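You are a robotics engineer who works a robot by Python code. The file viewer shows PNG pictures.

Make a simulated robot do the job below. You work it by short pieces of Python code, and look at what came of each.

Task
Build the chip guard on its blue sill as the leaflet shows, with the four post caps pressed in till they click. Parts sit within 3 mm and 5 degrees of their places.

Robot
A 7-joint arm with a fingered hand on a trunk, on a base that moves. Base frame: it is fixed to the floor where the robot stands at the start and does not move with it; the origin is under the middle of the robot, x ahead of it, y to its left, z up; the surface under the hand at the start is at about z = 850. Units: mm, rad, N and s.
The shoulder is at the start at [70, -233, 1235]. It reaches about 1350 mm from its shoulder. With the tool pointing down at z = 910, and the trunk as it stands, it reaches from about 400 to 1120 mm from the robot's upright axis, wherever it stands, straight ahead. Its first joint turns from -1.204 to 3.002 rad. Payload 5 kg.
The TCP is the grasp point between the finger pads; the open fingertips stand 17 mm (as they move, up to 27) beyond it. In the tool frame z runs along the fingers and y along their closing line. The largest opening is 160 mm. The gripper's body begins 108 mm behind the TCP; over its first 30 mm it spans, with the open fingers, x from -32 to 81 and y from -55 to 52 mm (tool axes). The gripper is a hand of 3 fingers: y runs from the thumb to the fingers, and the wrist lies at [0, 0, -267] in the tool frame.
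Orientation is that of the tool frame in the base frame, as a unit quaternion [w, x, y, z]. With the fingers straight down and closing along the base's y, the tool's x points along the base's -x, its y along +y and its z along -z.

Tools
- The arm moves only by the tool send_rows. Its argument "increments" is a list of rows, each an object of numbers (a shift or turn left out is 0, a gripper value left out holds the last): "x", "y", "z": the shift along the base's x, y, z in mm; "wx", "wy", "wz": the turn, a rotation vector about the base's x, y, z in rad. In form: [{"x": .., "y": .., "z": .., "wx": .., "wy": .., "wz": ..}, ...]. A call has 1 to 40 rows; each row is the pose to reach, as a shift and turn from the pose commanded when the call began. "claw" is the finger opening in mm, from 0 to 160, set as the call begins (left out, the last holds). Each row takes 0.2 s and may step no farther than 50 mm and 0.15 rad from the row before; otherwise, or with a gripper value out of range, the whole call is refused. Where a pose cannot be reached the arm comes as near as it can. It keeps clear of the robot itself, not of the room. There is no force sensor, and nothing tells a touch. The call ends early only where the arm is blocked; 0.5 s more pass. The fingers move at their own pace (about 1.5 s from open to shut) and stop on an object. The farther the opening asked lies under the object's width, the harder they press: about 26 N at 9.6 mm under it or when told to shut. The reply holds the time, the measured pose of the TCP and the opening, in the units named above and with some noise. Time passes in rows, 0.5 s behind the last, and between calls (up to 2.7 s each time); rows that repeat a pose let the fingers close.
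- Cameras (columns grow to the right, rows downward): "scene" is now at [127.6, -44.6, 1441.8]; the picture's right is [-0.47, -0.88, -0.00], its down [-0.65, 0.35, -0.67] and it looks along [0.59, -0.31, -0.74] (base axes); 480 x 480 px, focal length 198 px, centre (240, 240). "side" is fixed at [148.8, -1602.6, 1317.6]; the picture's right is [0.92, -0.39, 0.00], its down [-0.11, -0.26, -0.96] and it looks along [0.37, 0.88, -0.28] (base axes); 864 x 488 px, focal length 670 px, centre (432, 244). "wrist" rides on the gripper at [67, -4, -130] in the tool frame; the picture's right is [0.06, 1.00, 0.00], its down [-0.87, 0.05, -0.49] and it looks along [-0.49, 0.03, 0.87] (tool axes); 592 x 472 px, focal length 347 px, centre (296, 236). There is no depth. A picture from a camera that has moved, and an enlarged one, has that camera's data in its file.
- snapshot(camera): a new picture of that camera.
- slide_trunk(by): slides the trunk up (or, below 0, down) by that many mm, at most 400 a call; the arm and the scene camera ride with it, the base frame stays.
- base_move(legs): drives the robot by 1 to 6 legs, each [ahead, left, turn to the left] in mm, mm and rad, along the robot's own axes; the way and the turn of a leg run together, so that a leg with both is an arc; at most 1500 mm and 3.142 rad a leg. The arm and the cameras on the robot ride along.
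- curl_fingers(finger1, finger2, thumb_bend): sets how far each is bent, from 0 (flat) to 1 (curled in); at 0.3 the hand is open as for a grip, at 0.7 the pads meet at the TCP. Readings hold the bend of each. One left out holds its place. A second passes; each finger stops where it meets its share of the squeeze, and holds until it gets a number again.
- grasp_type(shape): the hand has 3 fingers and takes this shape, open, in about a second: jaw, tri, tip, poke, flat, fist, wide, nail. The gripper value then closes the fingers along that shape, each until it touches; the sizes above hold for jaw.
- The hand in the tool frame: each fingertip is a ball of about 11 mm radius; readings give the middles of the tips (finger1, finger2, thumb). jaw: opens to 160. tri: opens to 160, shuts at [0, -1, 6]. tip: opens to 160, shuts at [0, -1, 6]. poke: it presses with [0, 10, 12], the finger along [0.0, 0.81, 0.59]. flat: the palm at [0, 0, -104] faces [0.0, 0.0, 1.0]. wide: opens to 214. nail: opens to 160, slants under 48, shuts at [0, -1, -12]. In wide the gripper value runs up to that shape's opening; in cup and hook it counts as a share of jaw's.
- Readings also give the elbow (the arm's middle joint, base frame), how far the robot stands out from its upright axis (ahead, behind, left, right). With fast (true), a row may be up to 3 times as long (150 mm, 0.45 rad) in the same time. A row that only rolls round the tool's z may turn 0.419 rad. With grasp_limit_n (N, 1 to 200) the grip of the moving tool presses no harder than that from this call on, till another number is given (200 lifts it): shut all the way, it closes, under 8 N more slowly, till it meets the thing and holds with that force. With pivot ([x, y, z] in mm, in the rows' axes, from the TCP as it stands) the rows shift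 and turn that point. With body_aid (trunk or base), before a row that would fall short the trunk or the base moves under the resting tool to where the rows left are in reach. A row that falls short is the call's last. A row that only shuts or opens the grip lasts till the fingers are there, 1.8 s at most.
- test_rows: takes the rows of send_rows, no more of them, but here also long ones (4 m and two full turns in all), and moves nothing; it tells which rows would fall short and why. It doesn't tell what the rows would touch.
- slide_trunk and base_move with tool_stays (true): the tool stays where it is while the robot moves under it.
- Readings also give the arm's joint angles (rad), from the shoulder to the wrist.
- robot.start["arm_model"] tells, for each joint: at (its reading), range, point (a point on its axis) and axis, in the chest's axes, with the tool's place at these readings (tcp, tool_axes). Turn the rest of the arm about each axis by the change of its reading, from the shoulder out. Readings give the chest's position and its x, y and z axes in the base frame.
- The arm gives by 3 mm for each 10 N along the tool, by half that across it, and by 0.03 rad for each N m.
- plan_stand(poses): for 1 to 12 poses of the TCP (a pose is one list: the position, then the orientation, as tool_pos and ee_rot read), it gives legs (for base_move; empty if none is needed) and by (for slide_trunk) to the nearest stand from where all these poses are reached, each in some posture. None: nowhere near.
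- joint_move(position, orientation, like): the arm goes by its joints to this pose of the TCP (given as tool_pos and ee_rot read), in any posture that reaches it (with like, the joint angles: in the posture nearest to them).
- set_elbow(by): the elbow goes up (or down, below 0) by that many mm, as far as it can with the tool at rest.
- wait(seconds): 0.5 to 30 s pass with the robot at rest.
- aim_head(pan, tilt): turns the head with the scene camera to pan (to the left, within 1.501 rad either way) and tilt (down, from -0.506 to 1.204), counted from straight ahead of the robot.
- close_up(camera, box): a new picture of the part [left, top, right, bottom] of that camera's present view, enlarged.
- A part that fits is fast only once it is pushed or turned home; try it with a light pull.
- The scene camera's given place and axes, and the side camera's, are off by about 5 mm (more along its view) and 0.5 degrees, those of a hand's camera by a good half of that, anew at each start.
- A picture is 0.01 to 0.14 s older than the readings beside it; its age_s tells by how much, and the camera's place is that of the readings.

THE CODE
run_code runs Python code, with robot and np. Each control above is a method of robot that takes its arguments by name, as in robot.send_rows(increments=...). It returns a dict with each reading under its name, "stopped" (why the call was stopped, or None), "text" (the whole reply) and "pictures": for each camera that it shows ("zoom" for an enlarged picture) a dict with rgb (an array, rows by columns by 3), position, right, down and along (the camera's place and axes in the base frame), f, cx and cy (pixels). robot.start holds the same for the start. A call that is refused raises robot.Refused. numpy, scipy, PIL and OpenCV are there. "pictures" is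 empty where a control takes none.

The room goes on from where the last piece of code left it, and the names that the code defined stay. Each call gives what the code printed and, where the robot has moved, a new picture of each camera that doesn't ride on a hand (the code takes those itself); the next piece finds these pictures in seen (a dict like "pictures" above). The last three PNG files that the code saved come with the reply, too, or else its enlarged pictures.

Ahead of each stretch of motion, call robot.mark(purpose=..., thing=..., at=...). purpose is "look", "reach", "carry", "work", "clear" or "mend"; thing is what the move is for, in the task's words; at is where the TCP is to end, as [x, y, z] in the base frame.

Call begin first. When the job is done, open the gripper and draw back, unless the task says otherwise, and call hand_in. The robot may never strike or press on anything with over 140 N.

Request:
begin()

```text
The code runs in /workdir/runs/start0.
time: 0.0
tool_pos: [638.6, -272.2, 1144.2]
ee_rot: [-0.001, 0.0, 1.0, 0.0]
grip_width: 160.0
shape: jaw
bend: [0.3, 0.3, 0.3]
fingertips: [[15.2, 89.5, 7.1], [-14.9, 90.3, 6.8], [0.3, -91.8, 5.0]]
joint angles: [2.36, 0.803, -2.018, 2.066, -1.461, 0.529, 1.169]
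elbow: [374.4, -615.4, 1517.9]
trunk travel left (down, up): [-625.0, 315.0]
robot x, y, heading: [1.9, -1.1, -0.001]
stands out: [701.0, 280.0, 280.0, 713.0]
chest position: [3.5, -5.0, 1234.1]
chest axes: [[1.0, 0.0, -0.0037], [0.0, 1.0, 0.0043], [0.0037, -0.0043, 1.0]]
head pan, tilt: [-0.489, 0.827]
at 0 s; pictures: scene, side
```

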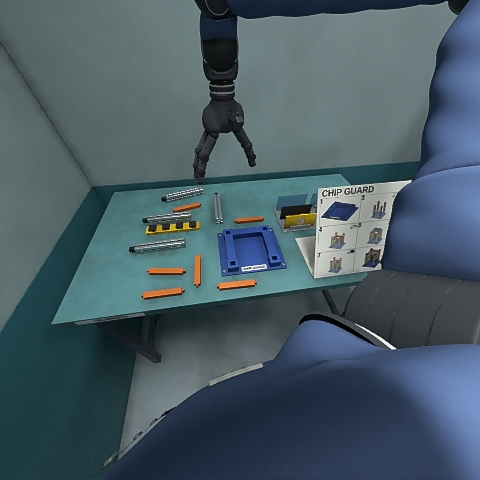

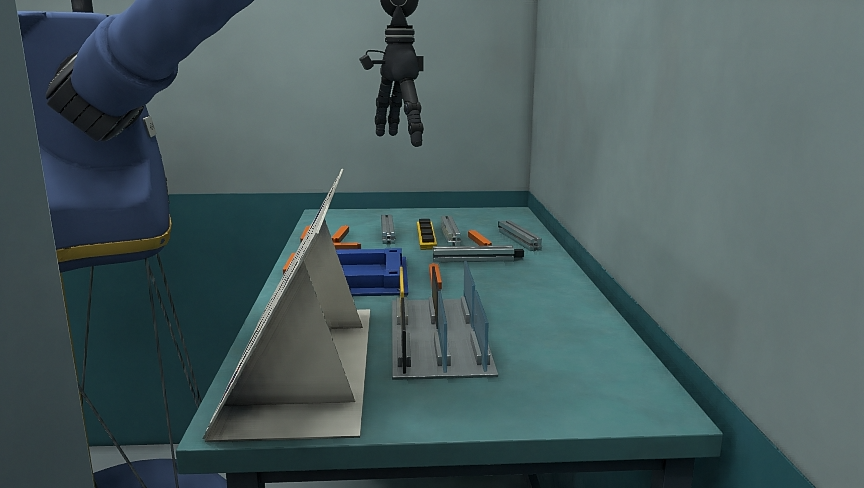

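```python
import numpy as np
from PIL import Image
print(robot.start.keys())
print(robot.start['arm_model'])
r=robot.close_up(camera='scene',box=[310,175,420,285])
p=r['pictures']
print(p.keys(), p['zoom']['rgb'].shape)
print({k:v for k,v in p['zoom'].items() if k!='rgb'})
Image.fromarray(p['zoom']['rgb']).save('a.png')
r=robot.close_up(camera='scene',box=[120,175,240,305])
Image.fromarray(r['pictures']['zoom']['rgb']).save('b.png')
r=robot.close_up(camera='scene',box=[205,180,325,300])
Image.fromarray(r['pictures']['zoom']['rgb']).save('c.png')
```

```text
dict_keys(['stopped', 'text', 'time', 'tool_pos', 'ee_rot', 'grip_width', 'shape', 'bend', 'fingertips', 'joint angles', 'elbow', 'trunk travel left (down, up)', 'robot x, y, heading', 'stands out', 'chest position', 'chest axes', 'head pan, tilt', 'pictures', 'arm_model'])
{'at': [2.36056, 0.80268, -2.0176, 2.06577, -1.46084, 0.52953, 1.16989], 'range': [[-1.15192, 2.96706], [-0.40143, 2.56563], [-2.56563, 2.56563], [0.03491, 2.51327], [-1.46608, 1.46608], [-2.00713, 2.00713], [-3.00197, 3.00197]], 'point': [[65.4, -139.9, 1.4], [65.4, -227.9, 1.8], [147.5, -348.7, 85.7], [367.9, -606.9, 287.5], [584.3, -240.9, 264.9], [628.6, -260.1, 184.0], [629.0, -260.5, 129.0]], 'axis': [[0.0, -1.0, 0.0043], [0.7127, -0.003, -0.7014], [0.4874, -0.717, 0.4983], [-0.4248, 0.3039, 0.8527], [0.7912, -0.3331, 0.5129], [0.3906, 0.9205, -0.0048], [0.0065, -0.0079, -0.9999]], 'slides': [False, False, False, False, False, False, False], 'tcp': [630.4, -262.2, -82.7], 'tool_axes': [[-1.0, 0.0004, -0.0065], [0.0004, 1.0, -0.0079], [0.0065, -0.0079, -0.9999]]}
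dict_keys(['zoom']) (480, 480, 3)
{'position': array([ 127.6,  -44.6, 1441.8]), 'right': array([-0.4697, -0.8828, -0.0021]), 'down': array([-0.6523,  0.3487, -0.673 ]), 'along': array([ 0.5948, -0.3148, -0.7397]), 'f': 862.0, 'cx': -305.5, 'cy': 283.6, 'age_s': 0.029}
at 0 s; pictures: a.png, b.png, c.png
```

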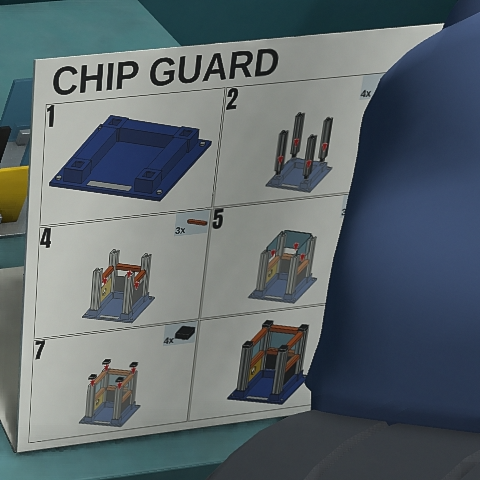

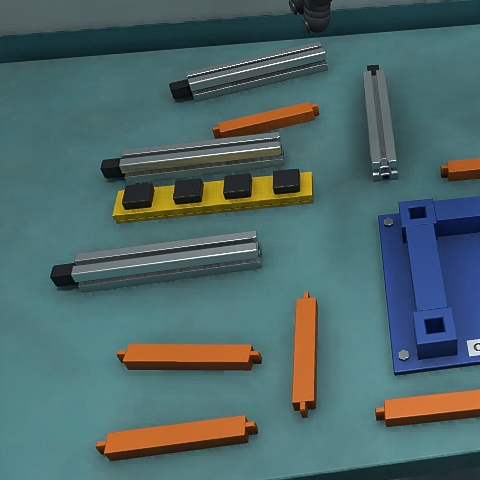

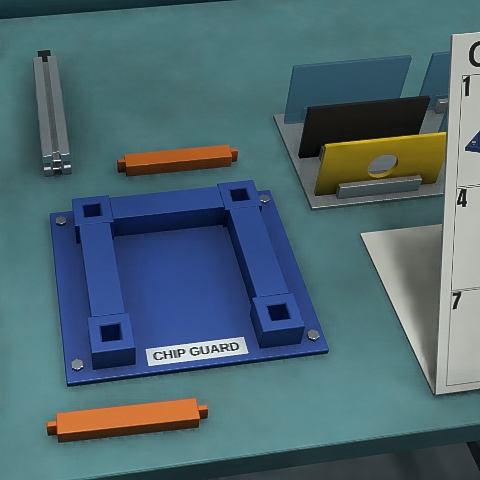

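```python
def zoom(cam,box,name=None,scale=1):
    r=robot.close_up(camera=cam,box=list(box))
    p=r['pictures']['zoom']
    if name:
        im=Image.fromarray(p['rgb'])
        if scale!=1: im=im.resize((int(im.width*scale),int(im.height*scale)),Image.LANCZOS)
        im.save(name)
    return p
zoom('scene',[358,185,398,225],'a.png',2)
zoom('scene',[318,220,358,260],'b.png',2)
zoom('scene',[352,218,398,264],'c.png',2)
```

```text
at 0 s; pictures: a.png, b.png, c.png
```

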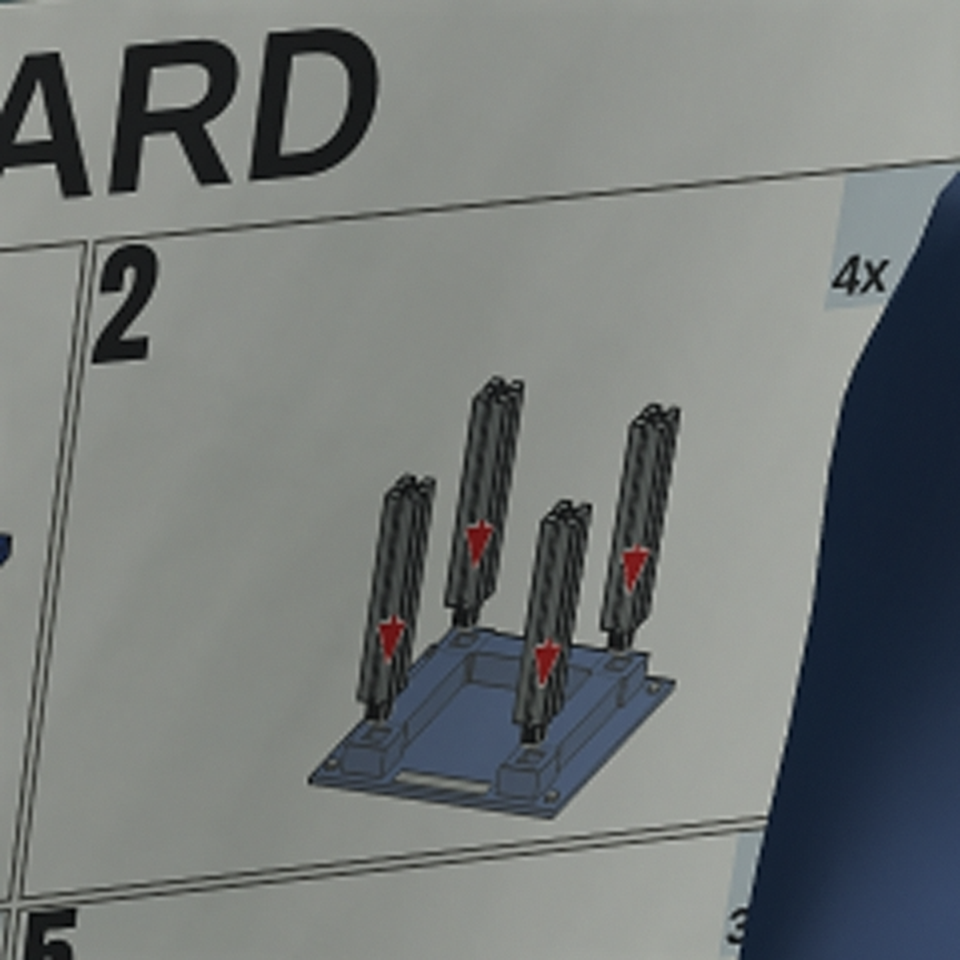

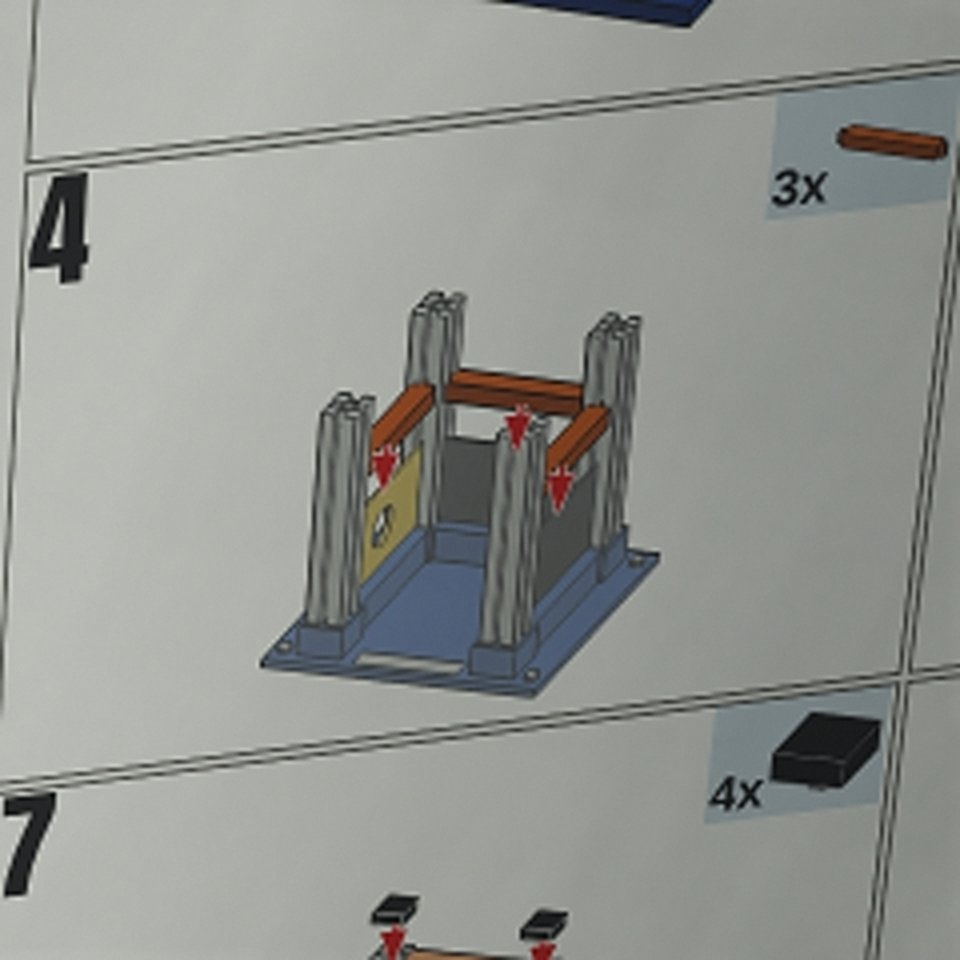

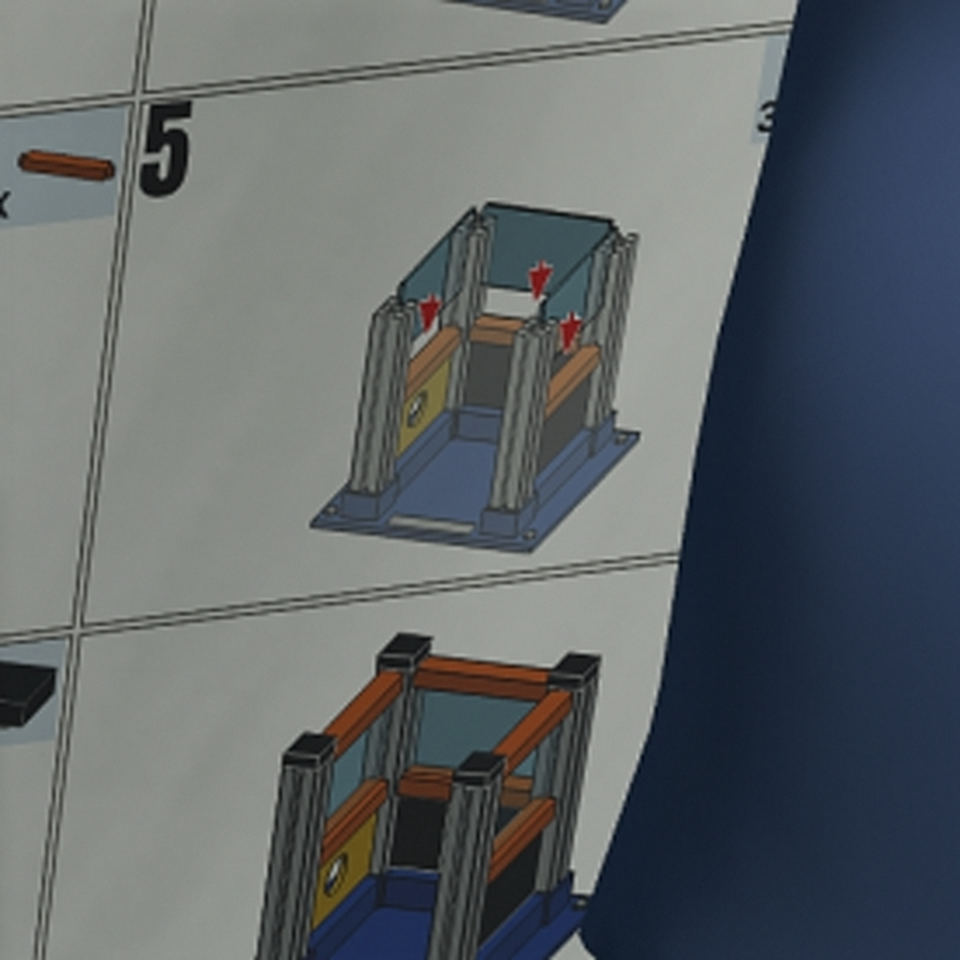

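```python
zoom('scene',[318,245,358,285],'a.png',2)
zoom('scene',[352,240,392,280],'b.png',2)
zoom('side',[370,240,520,390],'c.png',2)
```

```text
at 0 s; pictures: a.png, b.png, c.png
```

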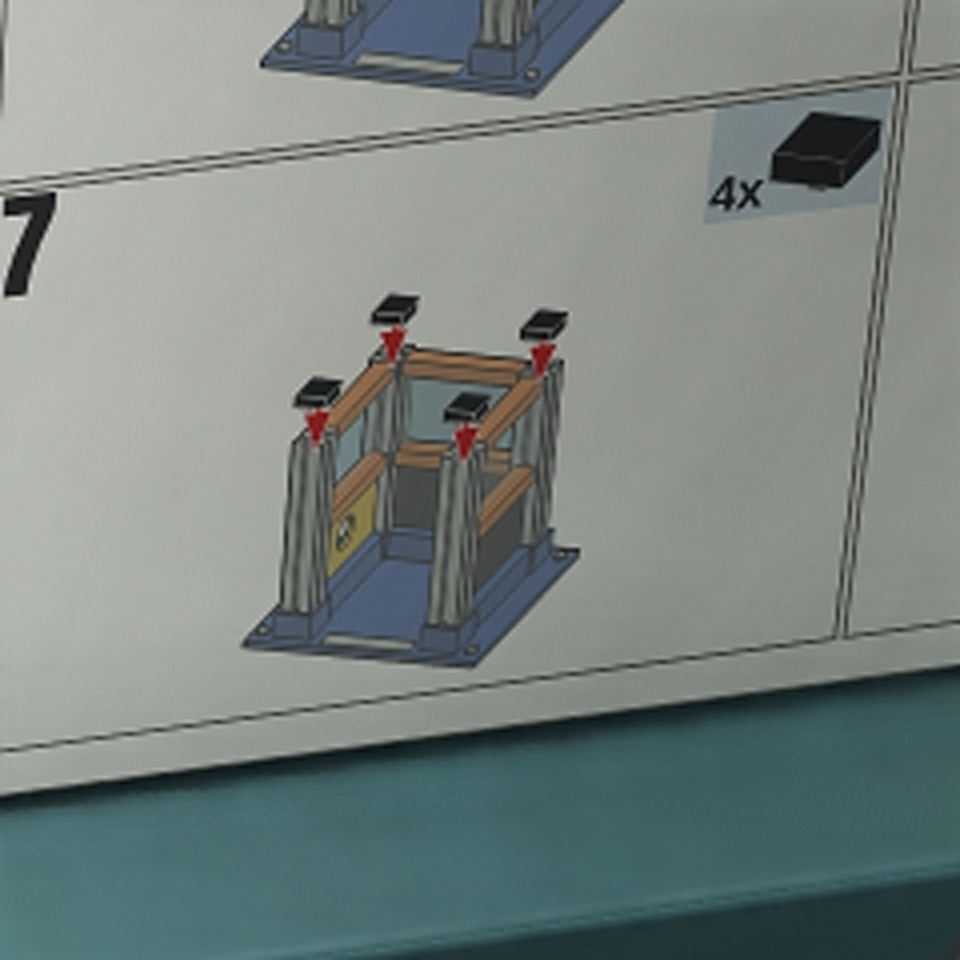

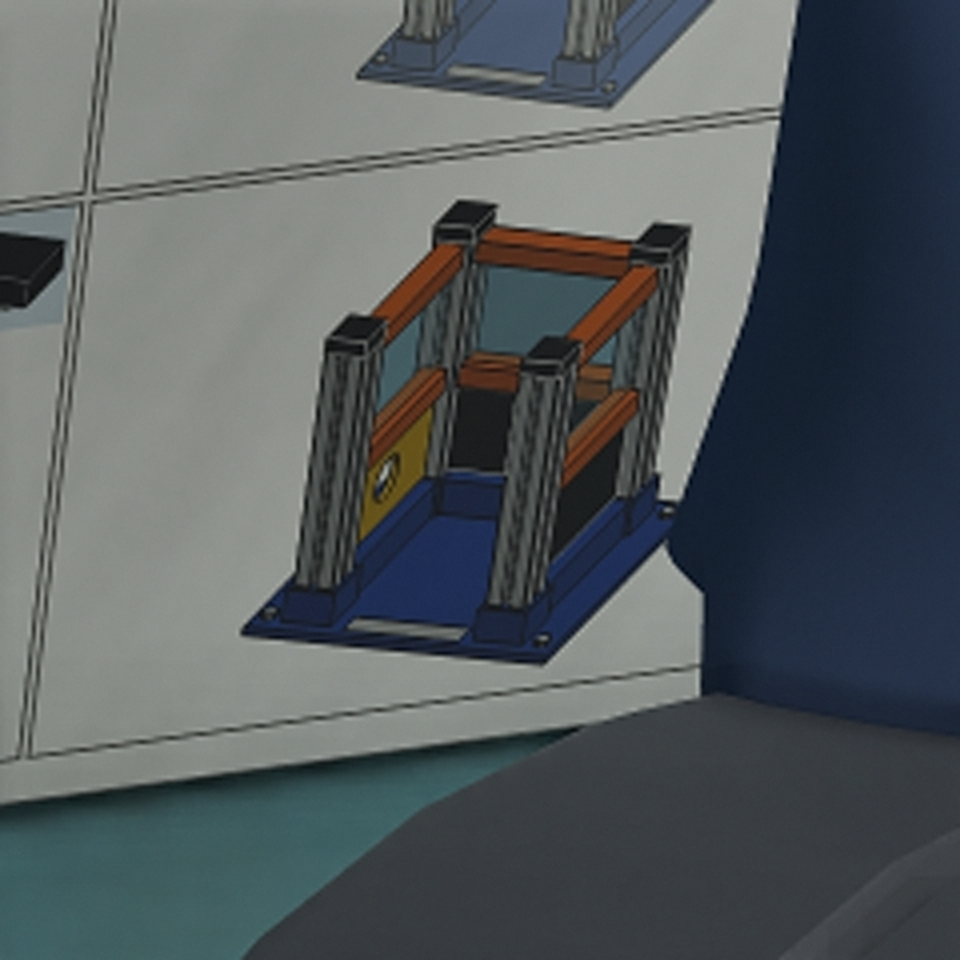

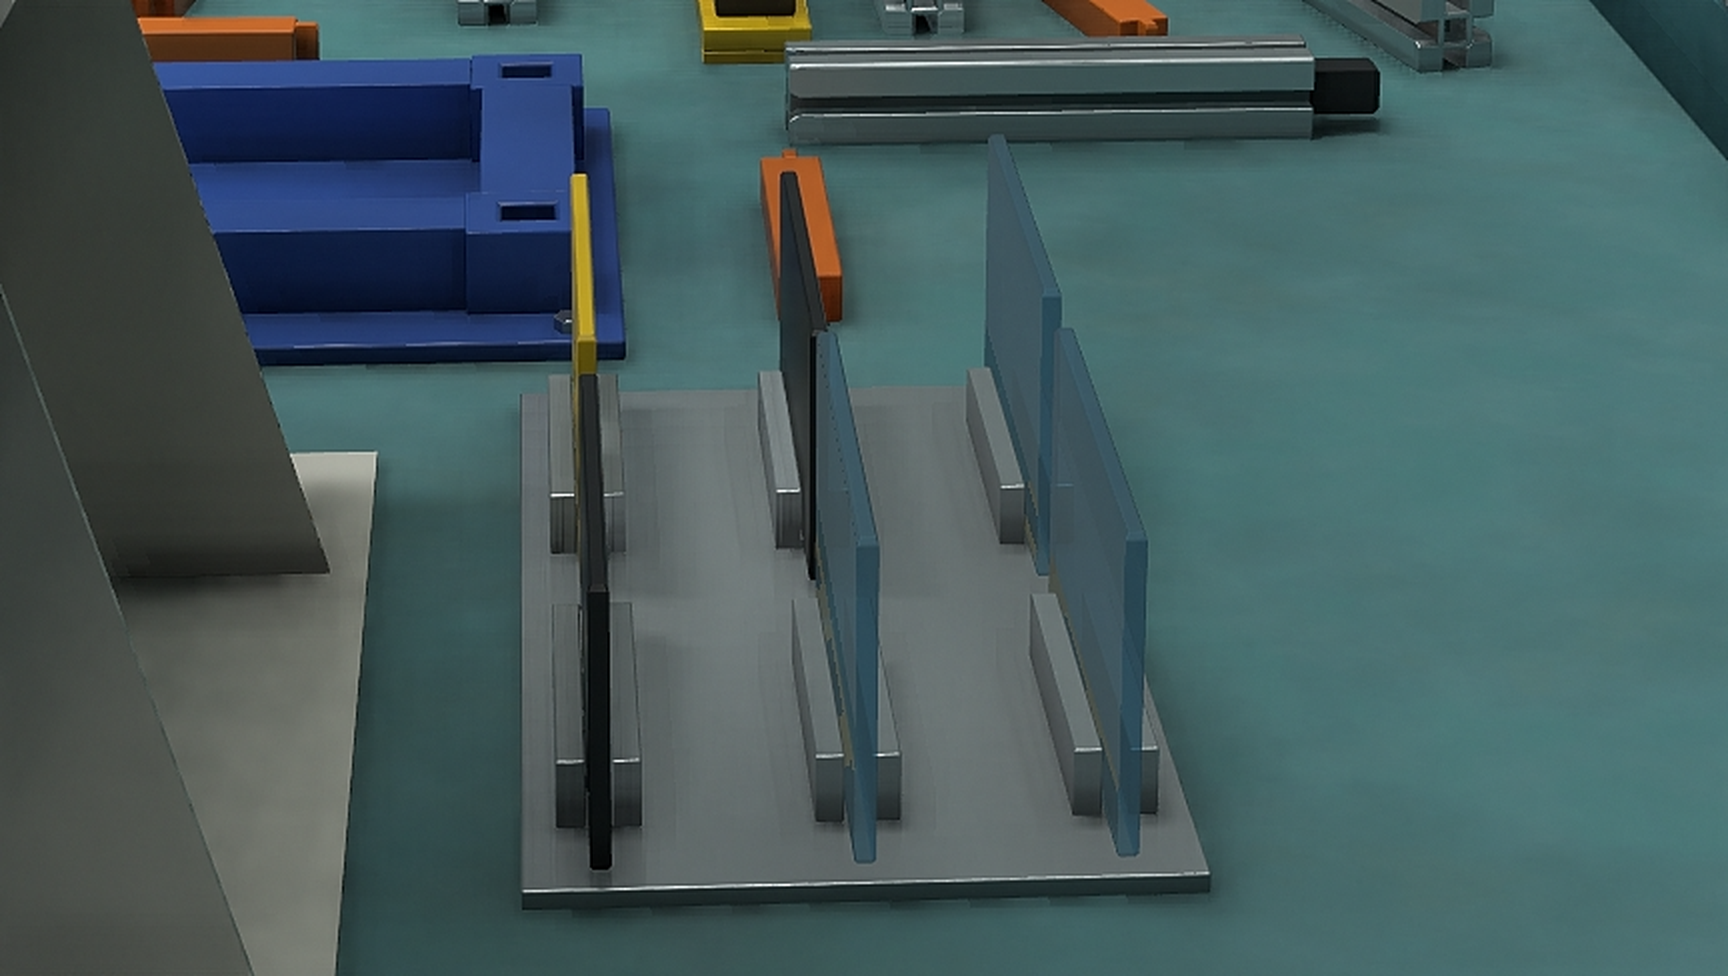

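```python
r=robot.snapshot(camera='wrist')
W0=r['pictures']['wrist']
print({k:v for k,v in W0.items() if k!='rgb'})
Image.fromarray(W0['rgb']).resize((1184,944),Image.LANCZOS).save('a.png')
zoom('side',[280,195,420,305],'b.png',1.5)
zoom('side',[400,195,560,285],'c.png',1.5)
for c in ['scene','side']:
    print({k:v for k,v in robot.start['pictures'][c].items() if k!='rgb'})
```

```text
{'position': array([ 572.1, -276.2, 1274.5]), 'right': array([-0.062 ,  0.9981,  0.001 ]), 'down': array([0.8694, 0.0536, 0.4912]), 'along': array([ 0.4903,  0.0314, -0.871 ]), 'f': 346.8, 'cx': 296.0, 'cy': 236.0, 'age_s': 0.046}
{'position': array([ 127.6,  -44.6, 1441.8]), 'right': array([-0.4697, -0.8828, -0.0021]), 'down': array([-0.6523,  0.3487, -0.673 ]), 'along': array([ 0.5948, -0.3148, -0.7397]), 'f': 197.5, 'cx': 240.0, 'cy': 240.0, 'age_s': 0.029}
{'position': array([  148.8, -1602.6,  1317.6]), 'right': array([ 0.9213, -0.3888,  0.    ]), 'down': array([-0.1088, -0.2579, -0.96  ]), 'along': array([ 0.3732,  0.8845, -0.2799]), 'f': 670.4, 'cx': 432.0, 'cy': 244.0, 'age_s': 0.121}
at 0 s; pictures: a.png, b.png, c.png
```

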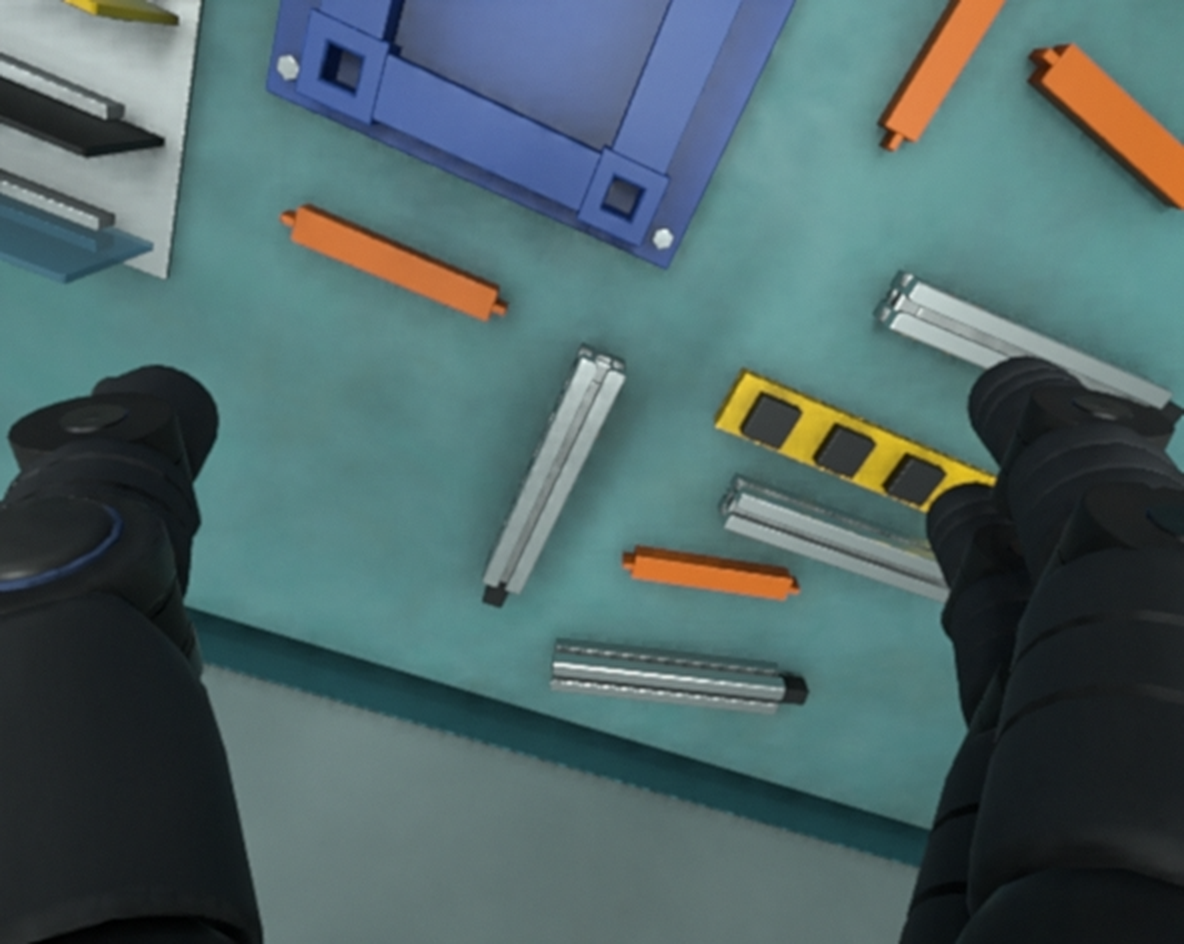

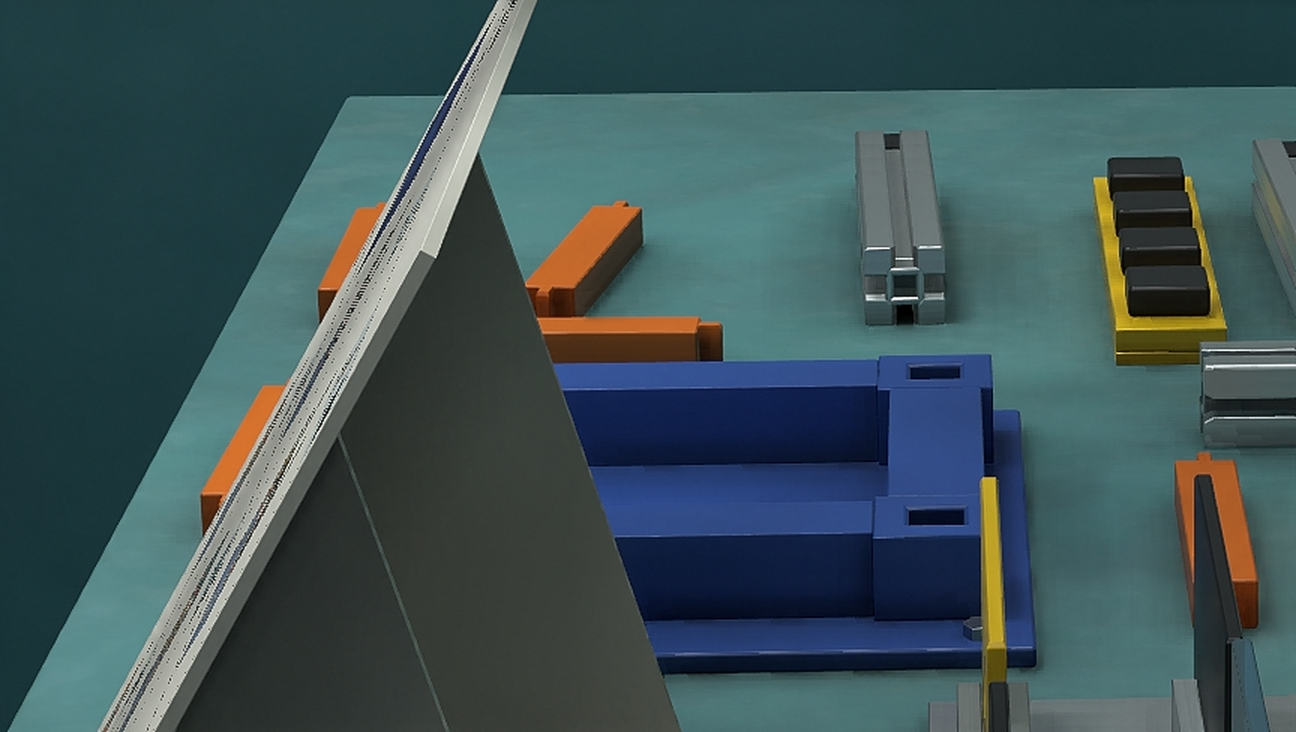

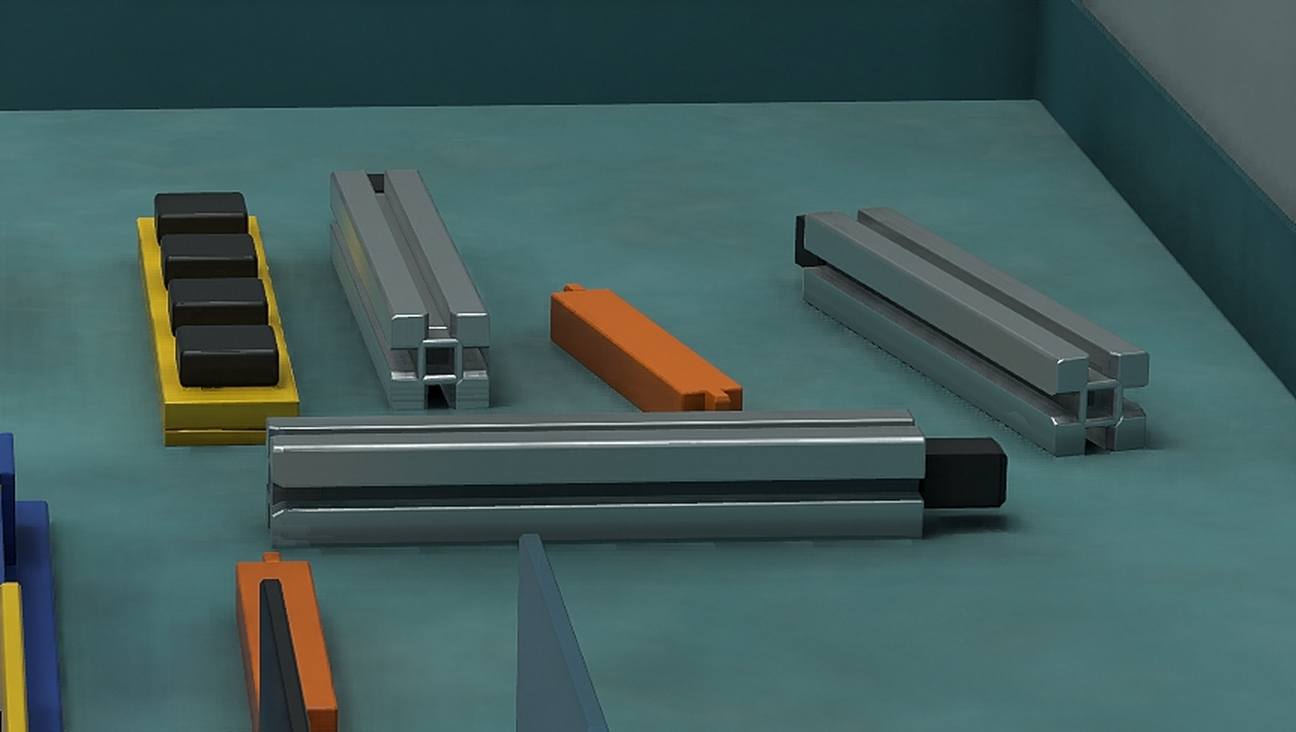

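```python
import cv2, pickle
from scipy.spatial.transform import Rotation as Rot
from scipy.optimize import least_squares
def camd(p): return {k:(np.array(v,float) if k in('position','right','down','along') else v) for k,v in p.items()}
def ray(p,u,v):
    d=p['along']+p['right']*(u-p['cx'])/p['f']+p['down']*(v-p['cy'])/p['f']
    return d/np.linalg.norm(d)
def proj(p,X):
    X=np.asarray(X,float)-p['position']
    z=X@p['along']
    return np.stack([p['cx']+p['f']*(X@p['right'])/z,p['cy']+p['f']*(X@p['down'])/z],-1)
def onz(p,u,v,z):
    d=ray(p,u,v); t=(z-p['position'][2])/d[2]
    return p['position']+t*d
def tri(obs):
    A=np.zeros((3,3));b=np.zeros(3)
    for p,u,v in obs:
        d=ray(p,u,v);M=np.eye(3)-np.outer(d,d);A+=M;b+=M@p['position']
    X=np.linalg.solve(A,b)
    return X,[np.linalg.norm(np.cross(X-p['position'],ray(p,u,v))) for p,u,v in obs]
Z={}
Z['s_sill']=zoom('scene',[212,212,292,292],'a.png',2)
Z['w_sill']=zoom('wrist',[120,0,410,232],'b.png',2)
Z['d_sill']=zoom('side',[300,230,444,311],'c.png',2)
for k in Z: print(k,Z[k]['rgb'].shape,Z[k]['f'],Z[k]['cx'],Z[k]['cy'])
```

```text
s_sill (480, 480, 3) 1185.3 168.0 168.0
w_sill (472, 592, 3) 705.5 359.1 480.1
d_sill (488, 864, 3) 4022.3 792.0 85.0
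at 0 s; pictures: a.png, b.png, c.png
```

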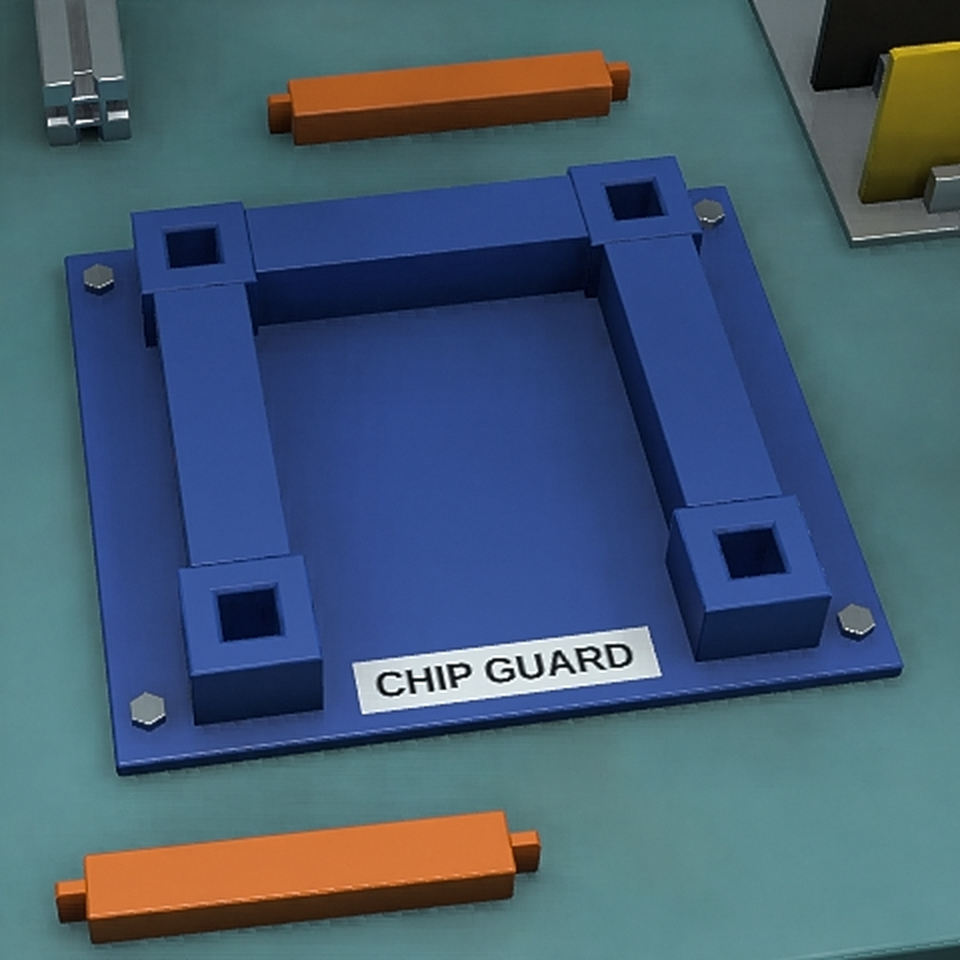

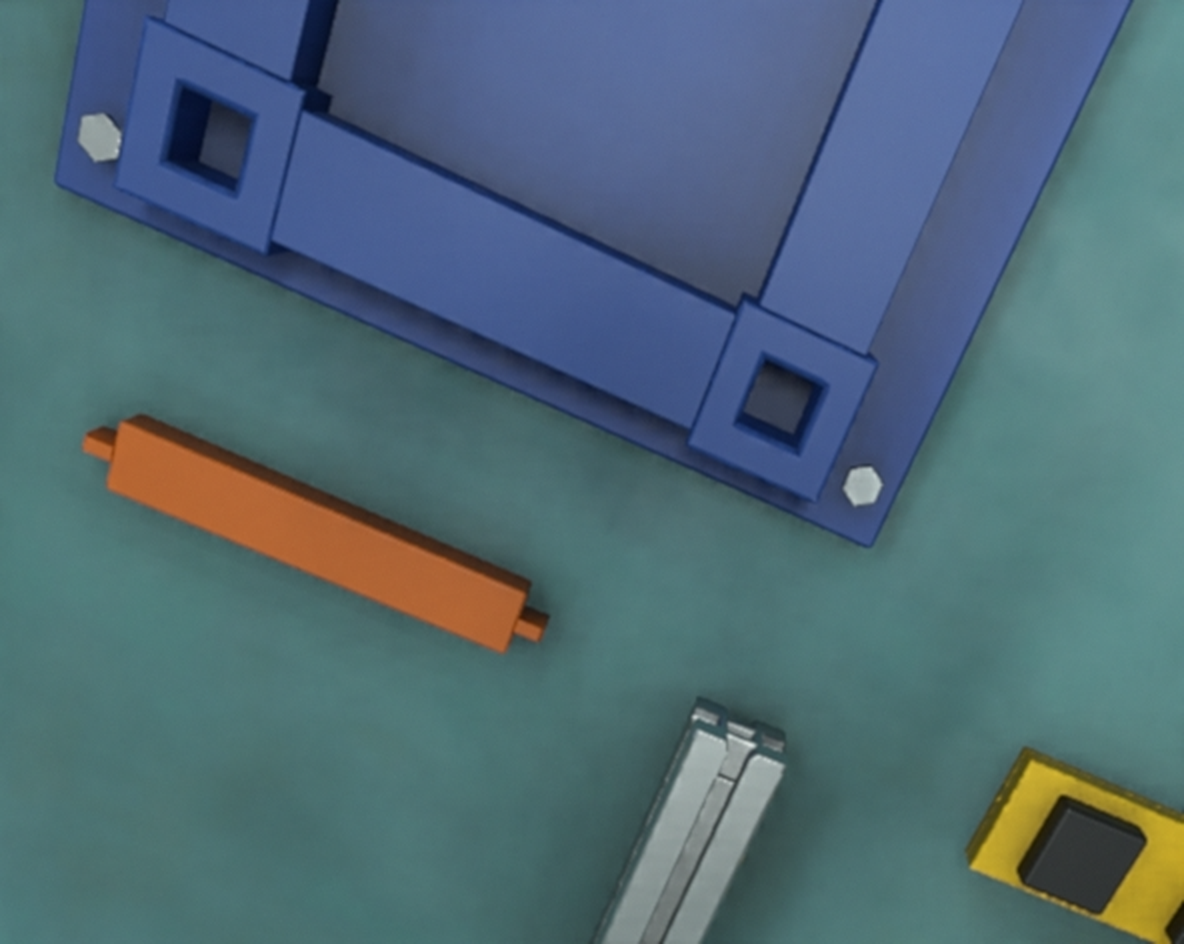

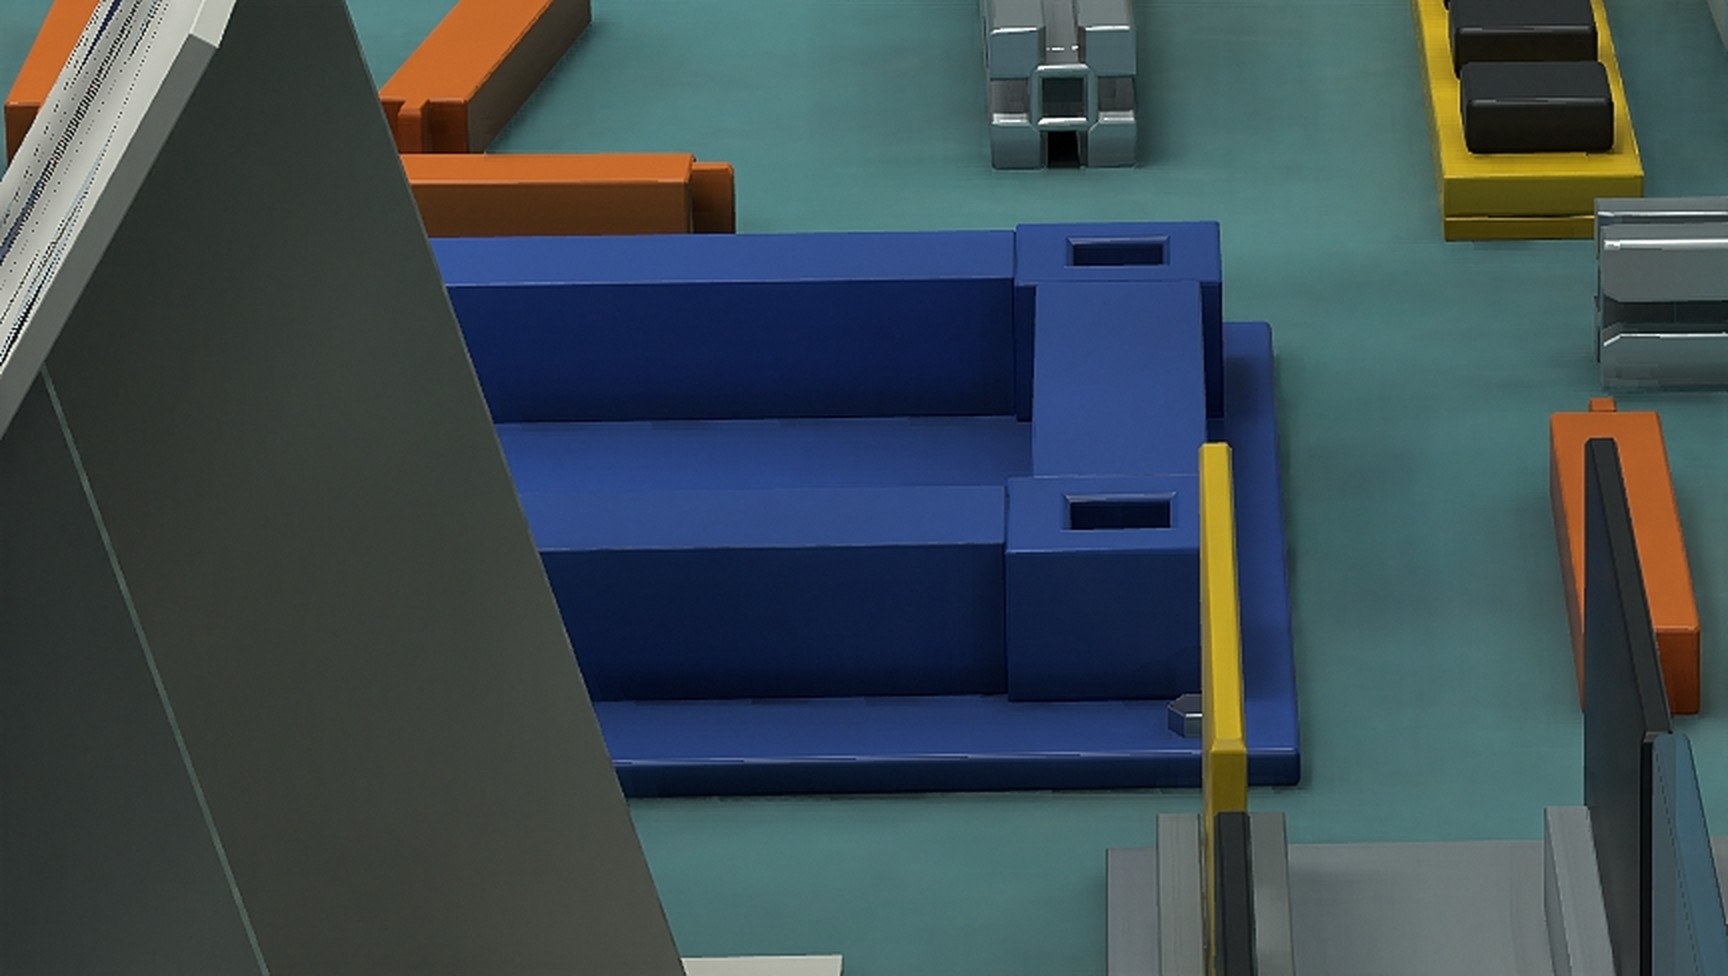

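```python
np.set_printoptions(precision=2,suppress=True,linewidth=160)
S,Wv,D=Z['s_sill'],Z['w_sill'],Z['d_sill']
pts={
'BL_fl':[(S,132,213),(Wv,817,500),(D,1218,222)],
'BL_fr':[(S,244,203),(Wv,688,443),(D,1221,281)],
'BL_nr':[(S,256,281),(Wv,745,295),(D,1016,285)],
'BL_nl':[(S,142,292),(Wv,877,358),(D,1017,226)],
'BR_fl':[(S,568,167),(Wv,268,252)],
'BR_fr':[(S,676,156),(Wv,117,187)],
'BR_nr':[(S,700,234),(Wv,150,17),(D,1006,551)],
'BR_nl':[(S,591,245),(Wv,305,92),(D,1008,478)],
'pl_fl':[(S,66,257),(Wv,871,546),(D,1270,323)],
'pl_fr':[(S,724,186),(Wv,56,183),(D,1298,751)],
}
for k,o in pts.items():
    o=[(p,u/2,v/2) for p,u,v in o]
    X,e=tri(o); X2,e2=tri(o[:2])
    print(k,X,np.round(e,1),X2,np.round(e2,1))
```

```text
BL_fl [ 648.59 -245.23  888.52] [3.2 0.8 2.6] [ 647.07 -244.75  894.29] [0.6 0.6]
BL_fr [ 636.2  -280.15  888.09] [2.9 0.7 2.5] [ 634.98 -279.38  893.42] [0.4 0.4]
BL_nr [ 601.01 -267.63  888.43] [3.7 1.2 2.9] [ 599.82 -266.77  894.91] [0.9 0.9]
BL_nl [ 613.26 -233.17  888.87] [3.8 1.1 3. ] [ 612.1  -232.77  895.15] [1.2 1.2]
BR_fl [ 597.4 -381.8  895.6] [0.8 0.8] [ 597.4 -381.8  895.6] [0.8 0.8]
BR_fr [ 585.67 -416.62  894.82] [0.5 0.5] [ 585.67 -416.62  894.82] [0.5 0.5]
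BR_nr [ 551.95 -406.57  887.68] [3.9 1.2 3.2] [ 551.57 -403.99  894.3 ] [1. 1.]
BR_nl [ 564.25 -372.2   888.14] [3.8 1.1 3.2] [ 563.96 -370.31  894.19] [1.2 1.2]
pl_fl [ 665.81 -226.37  861.2 ] [3.2 0.9 2.6] [ 664.05 -226.04  867.26] [0.6 0.6]
pl_fr [ 588.33 -444.85  860.51] [4.2 1.6 3.1] [ 586.77 -440.9   869.05] [0.9 0.9]
at 0 s; pictures: none, as the robot has not moved
```

```python
Z['s_far']=zoom('scene',[145,175,225,255],'a.png',2)
Z['s_near']=zoom('scene',[125,225,205,305],'b.png',2)
Z['w_far']=zoom('wrist',[230,160,526,396],'c.png',2)
```

```text
at 0 s; pictures: a.png, b.png, c.png
```

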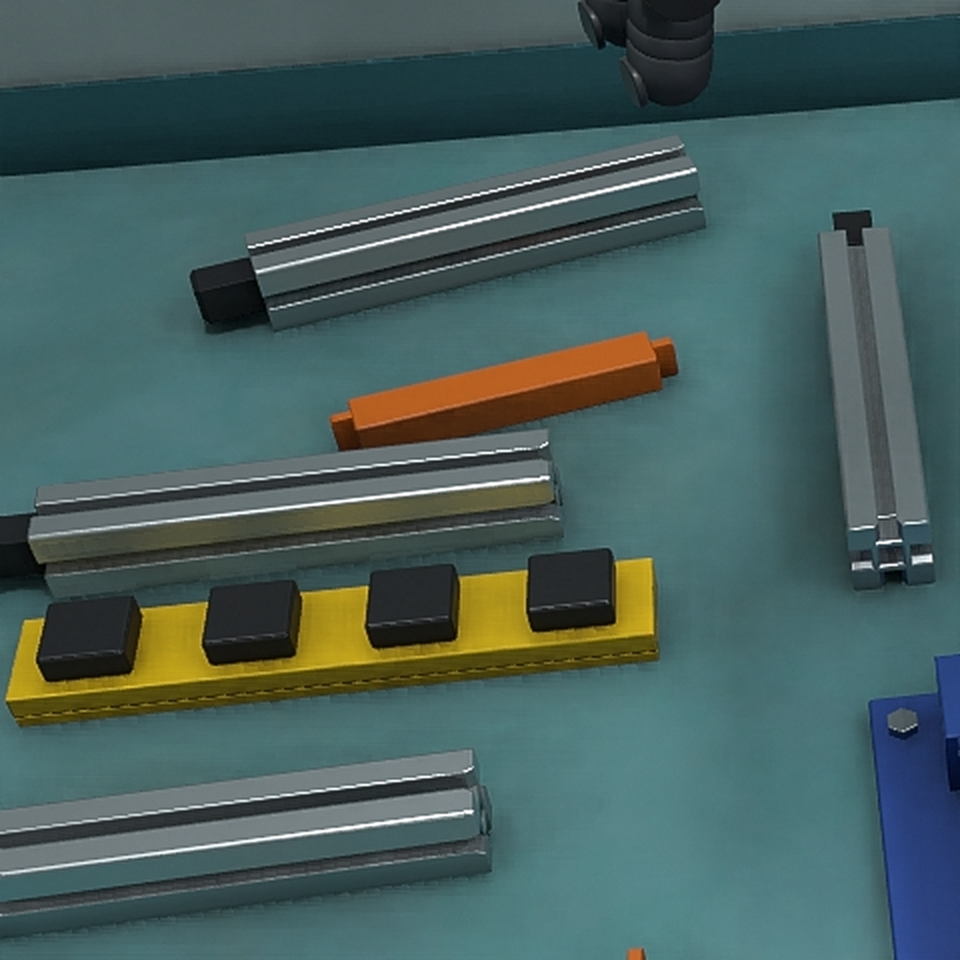

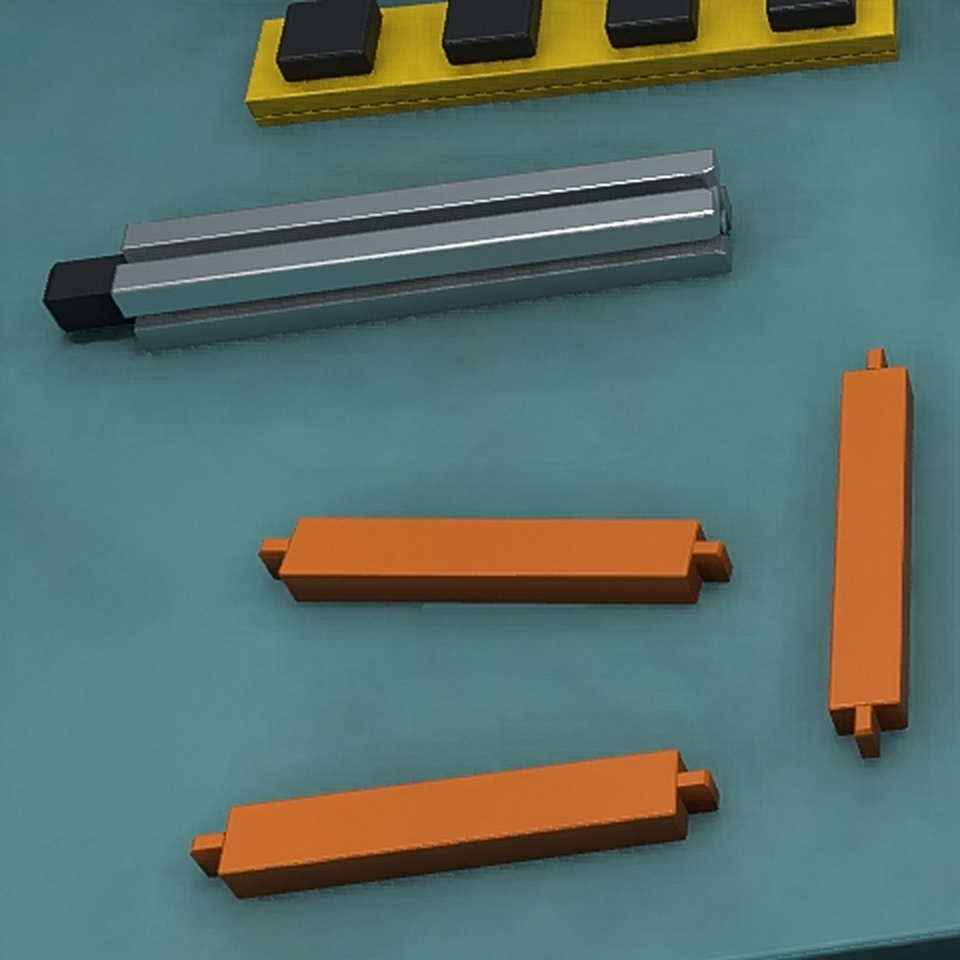

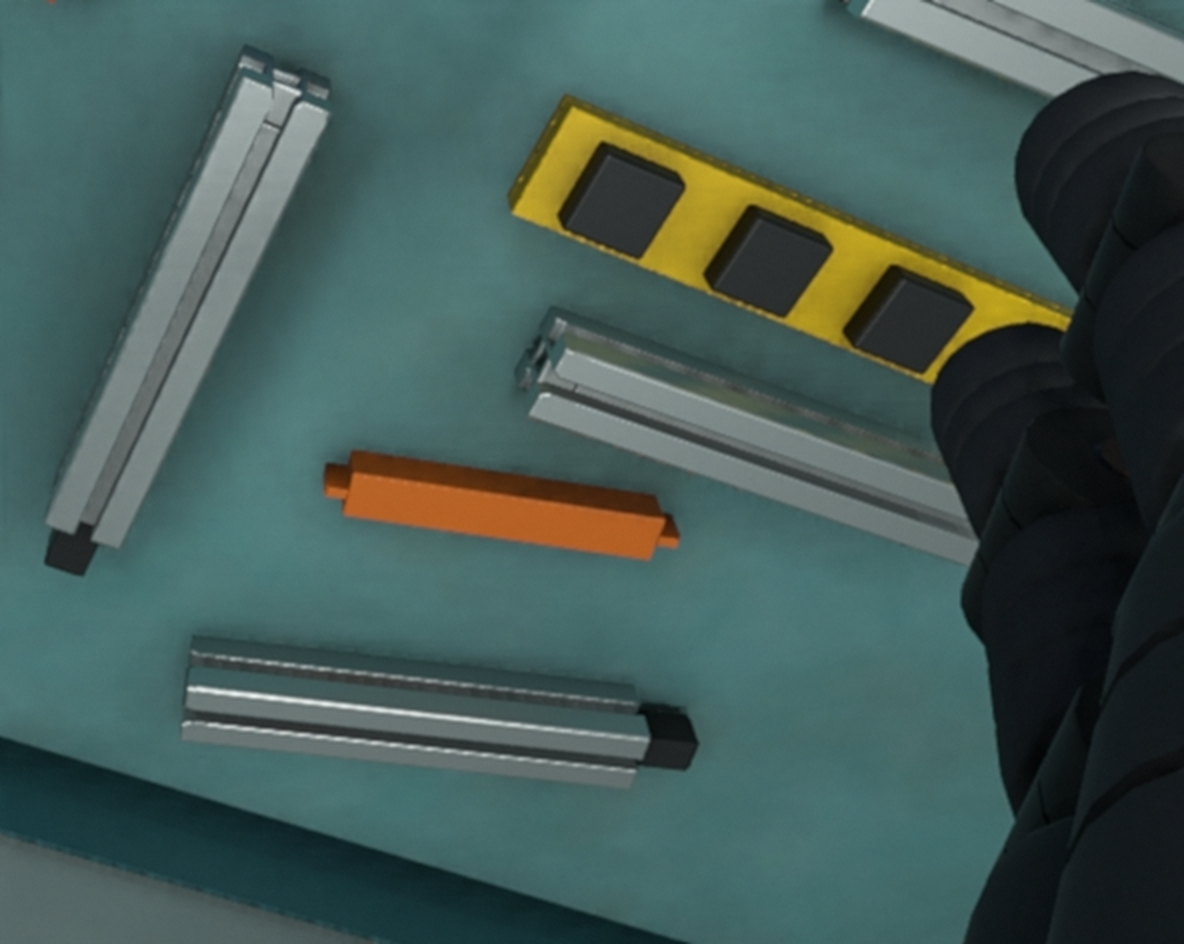

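```python
Z['s_rack']=zoom('scene',[262,175,342,255],'a.png',2)
Z['d_far']=zoom('side',[408,200,552,281],'b.png',2)
Z['w_near']=zoom('wrist',[400,0,592,153],'c.png',2)
```

```text
at 0 s; pictures: a.png, b.png, c.png
```

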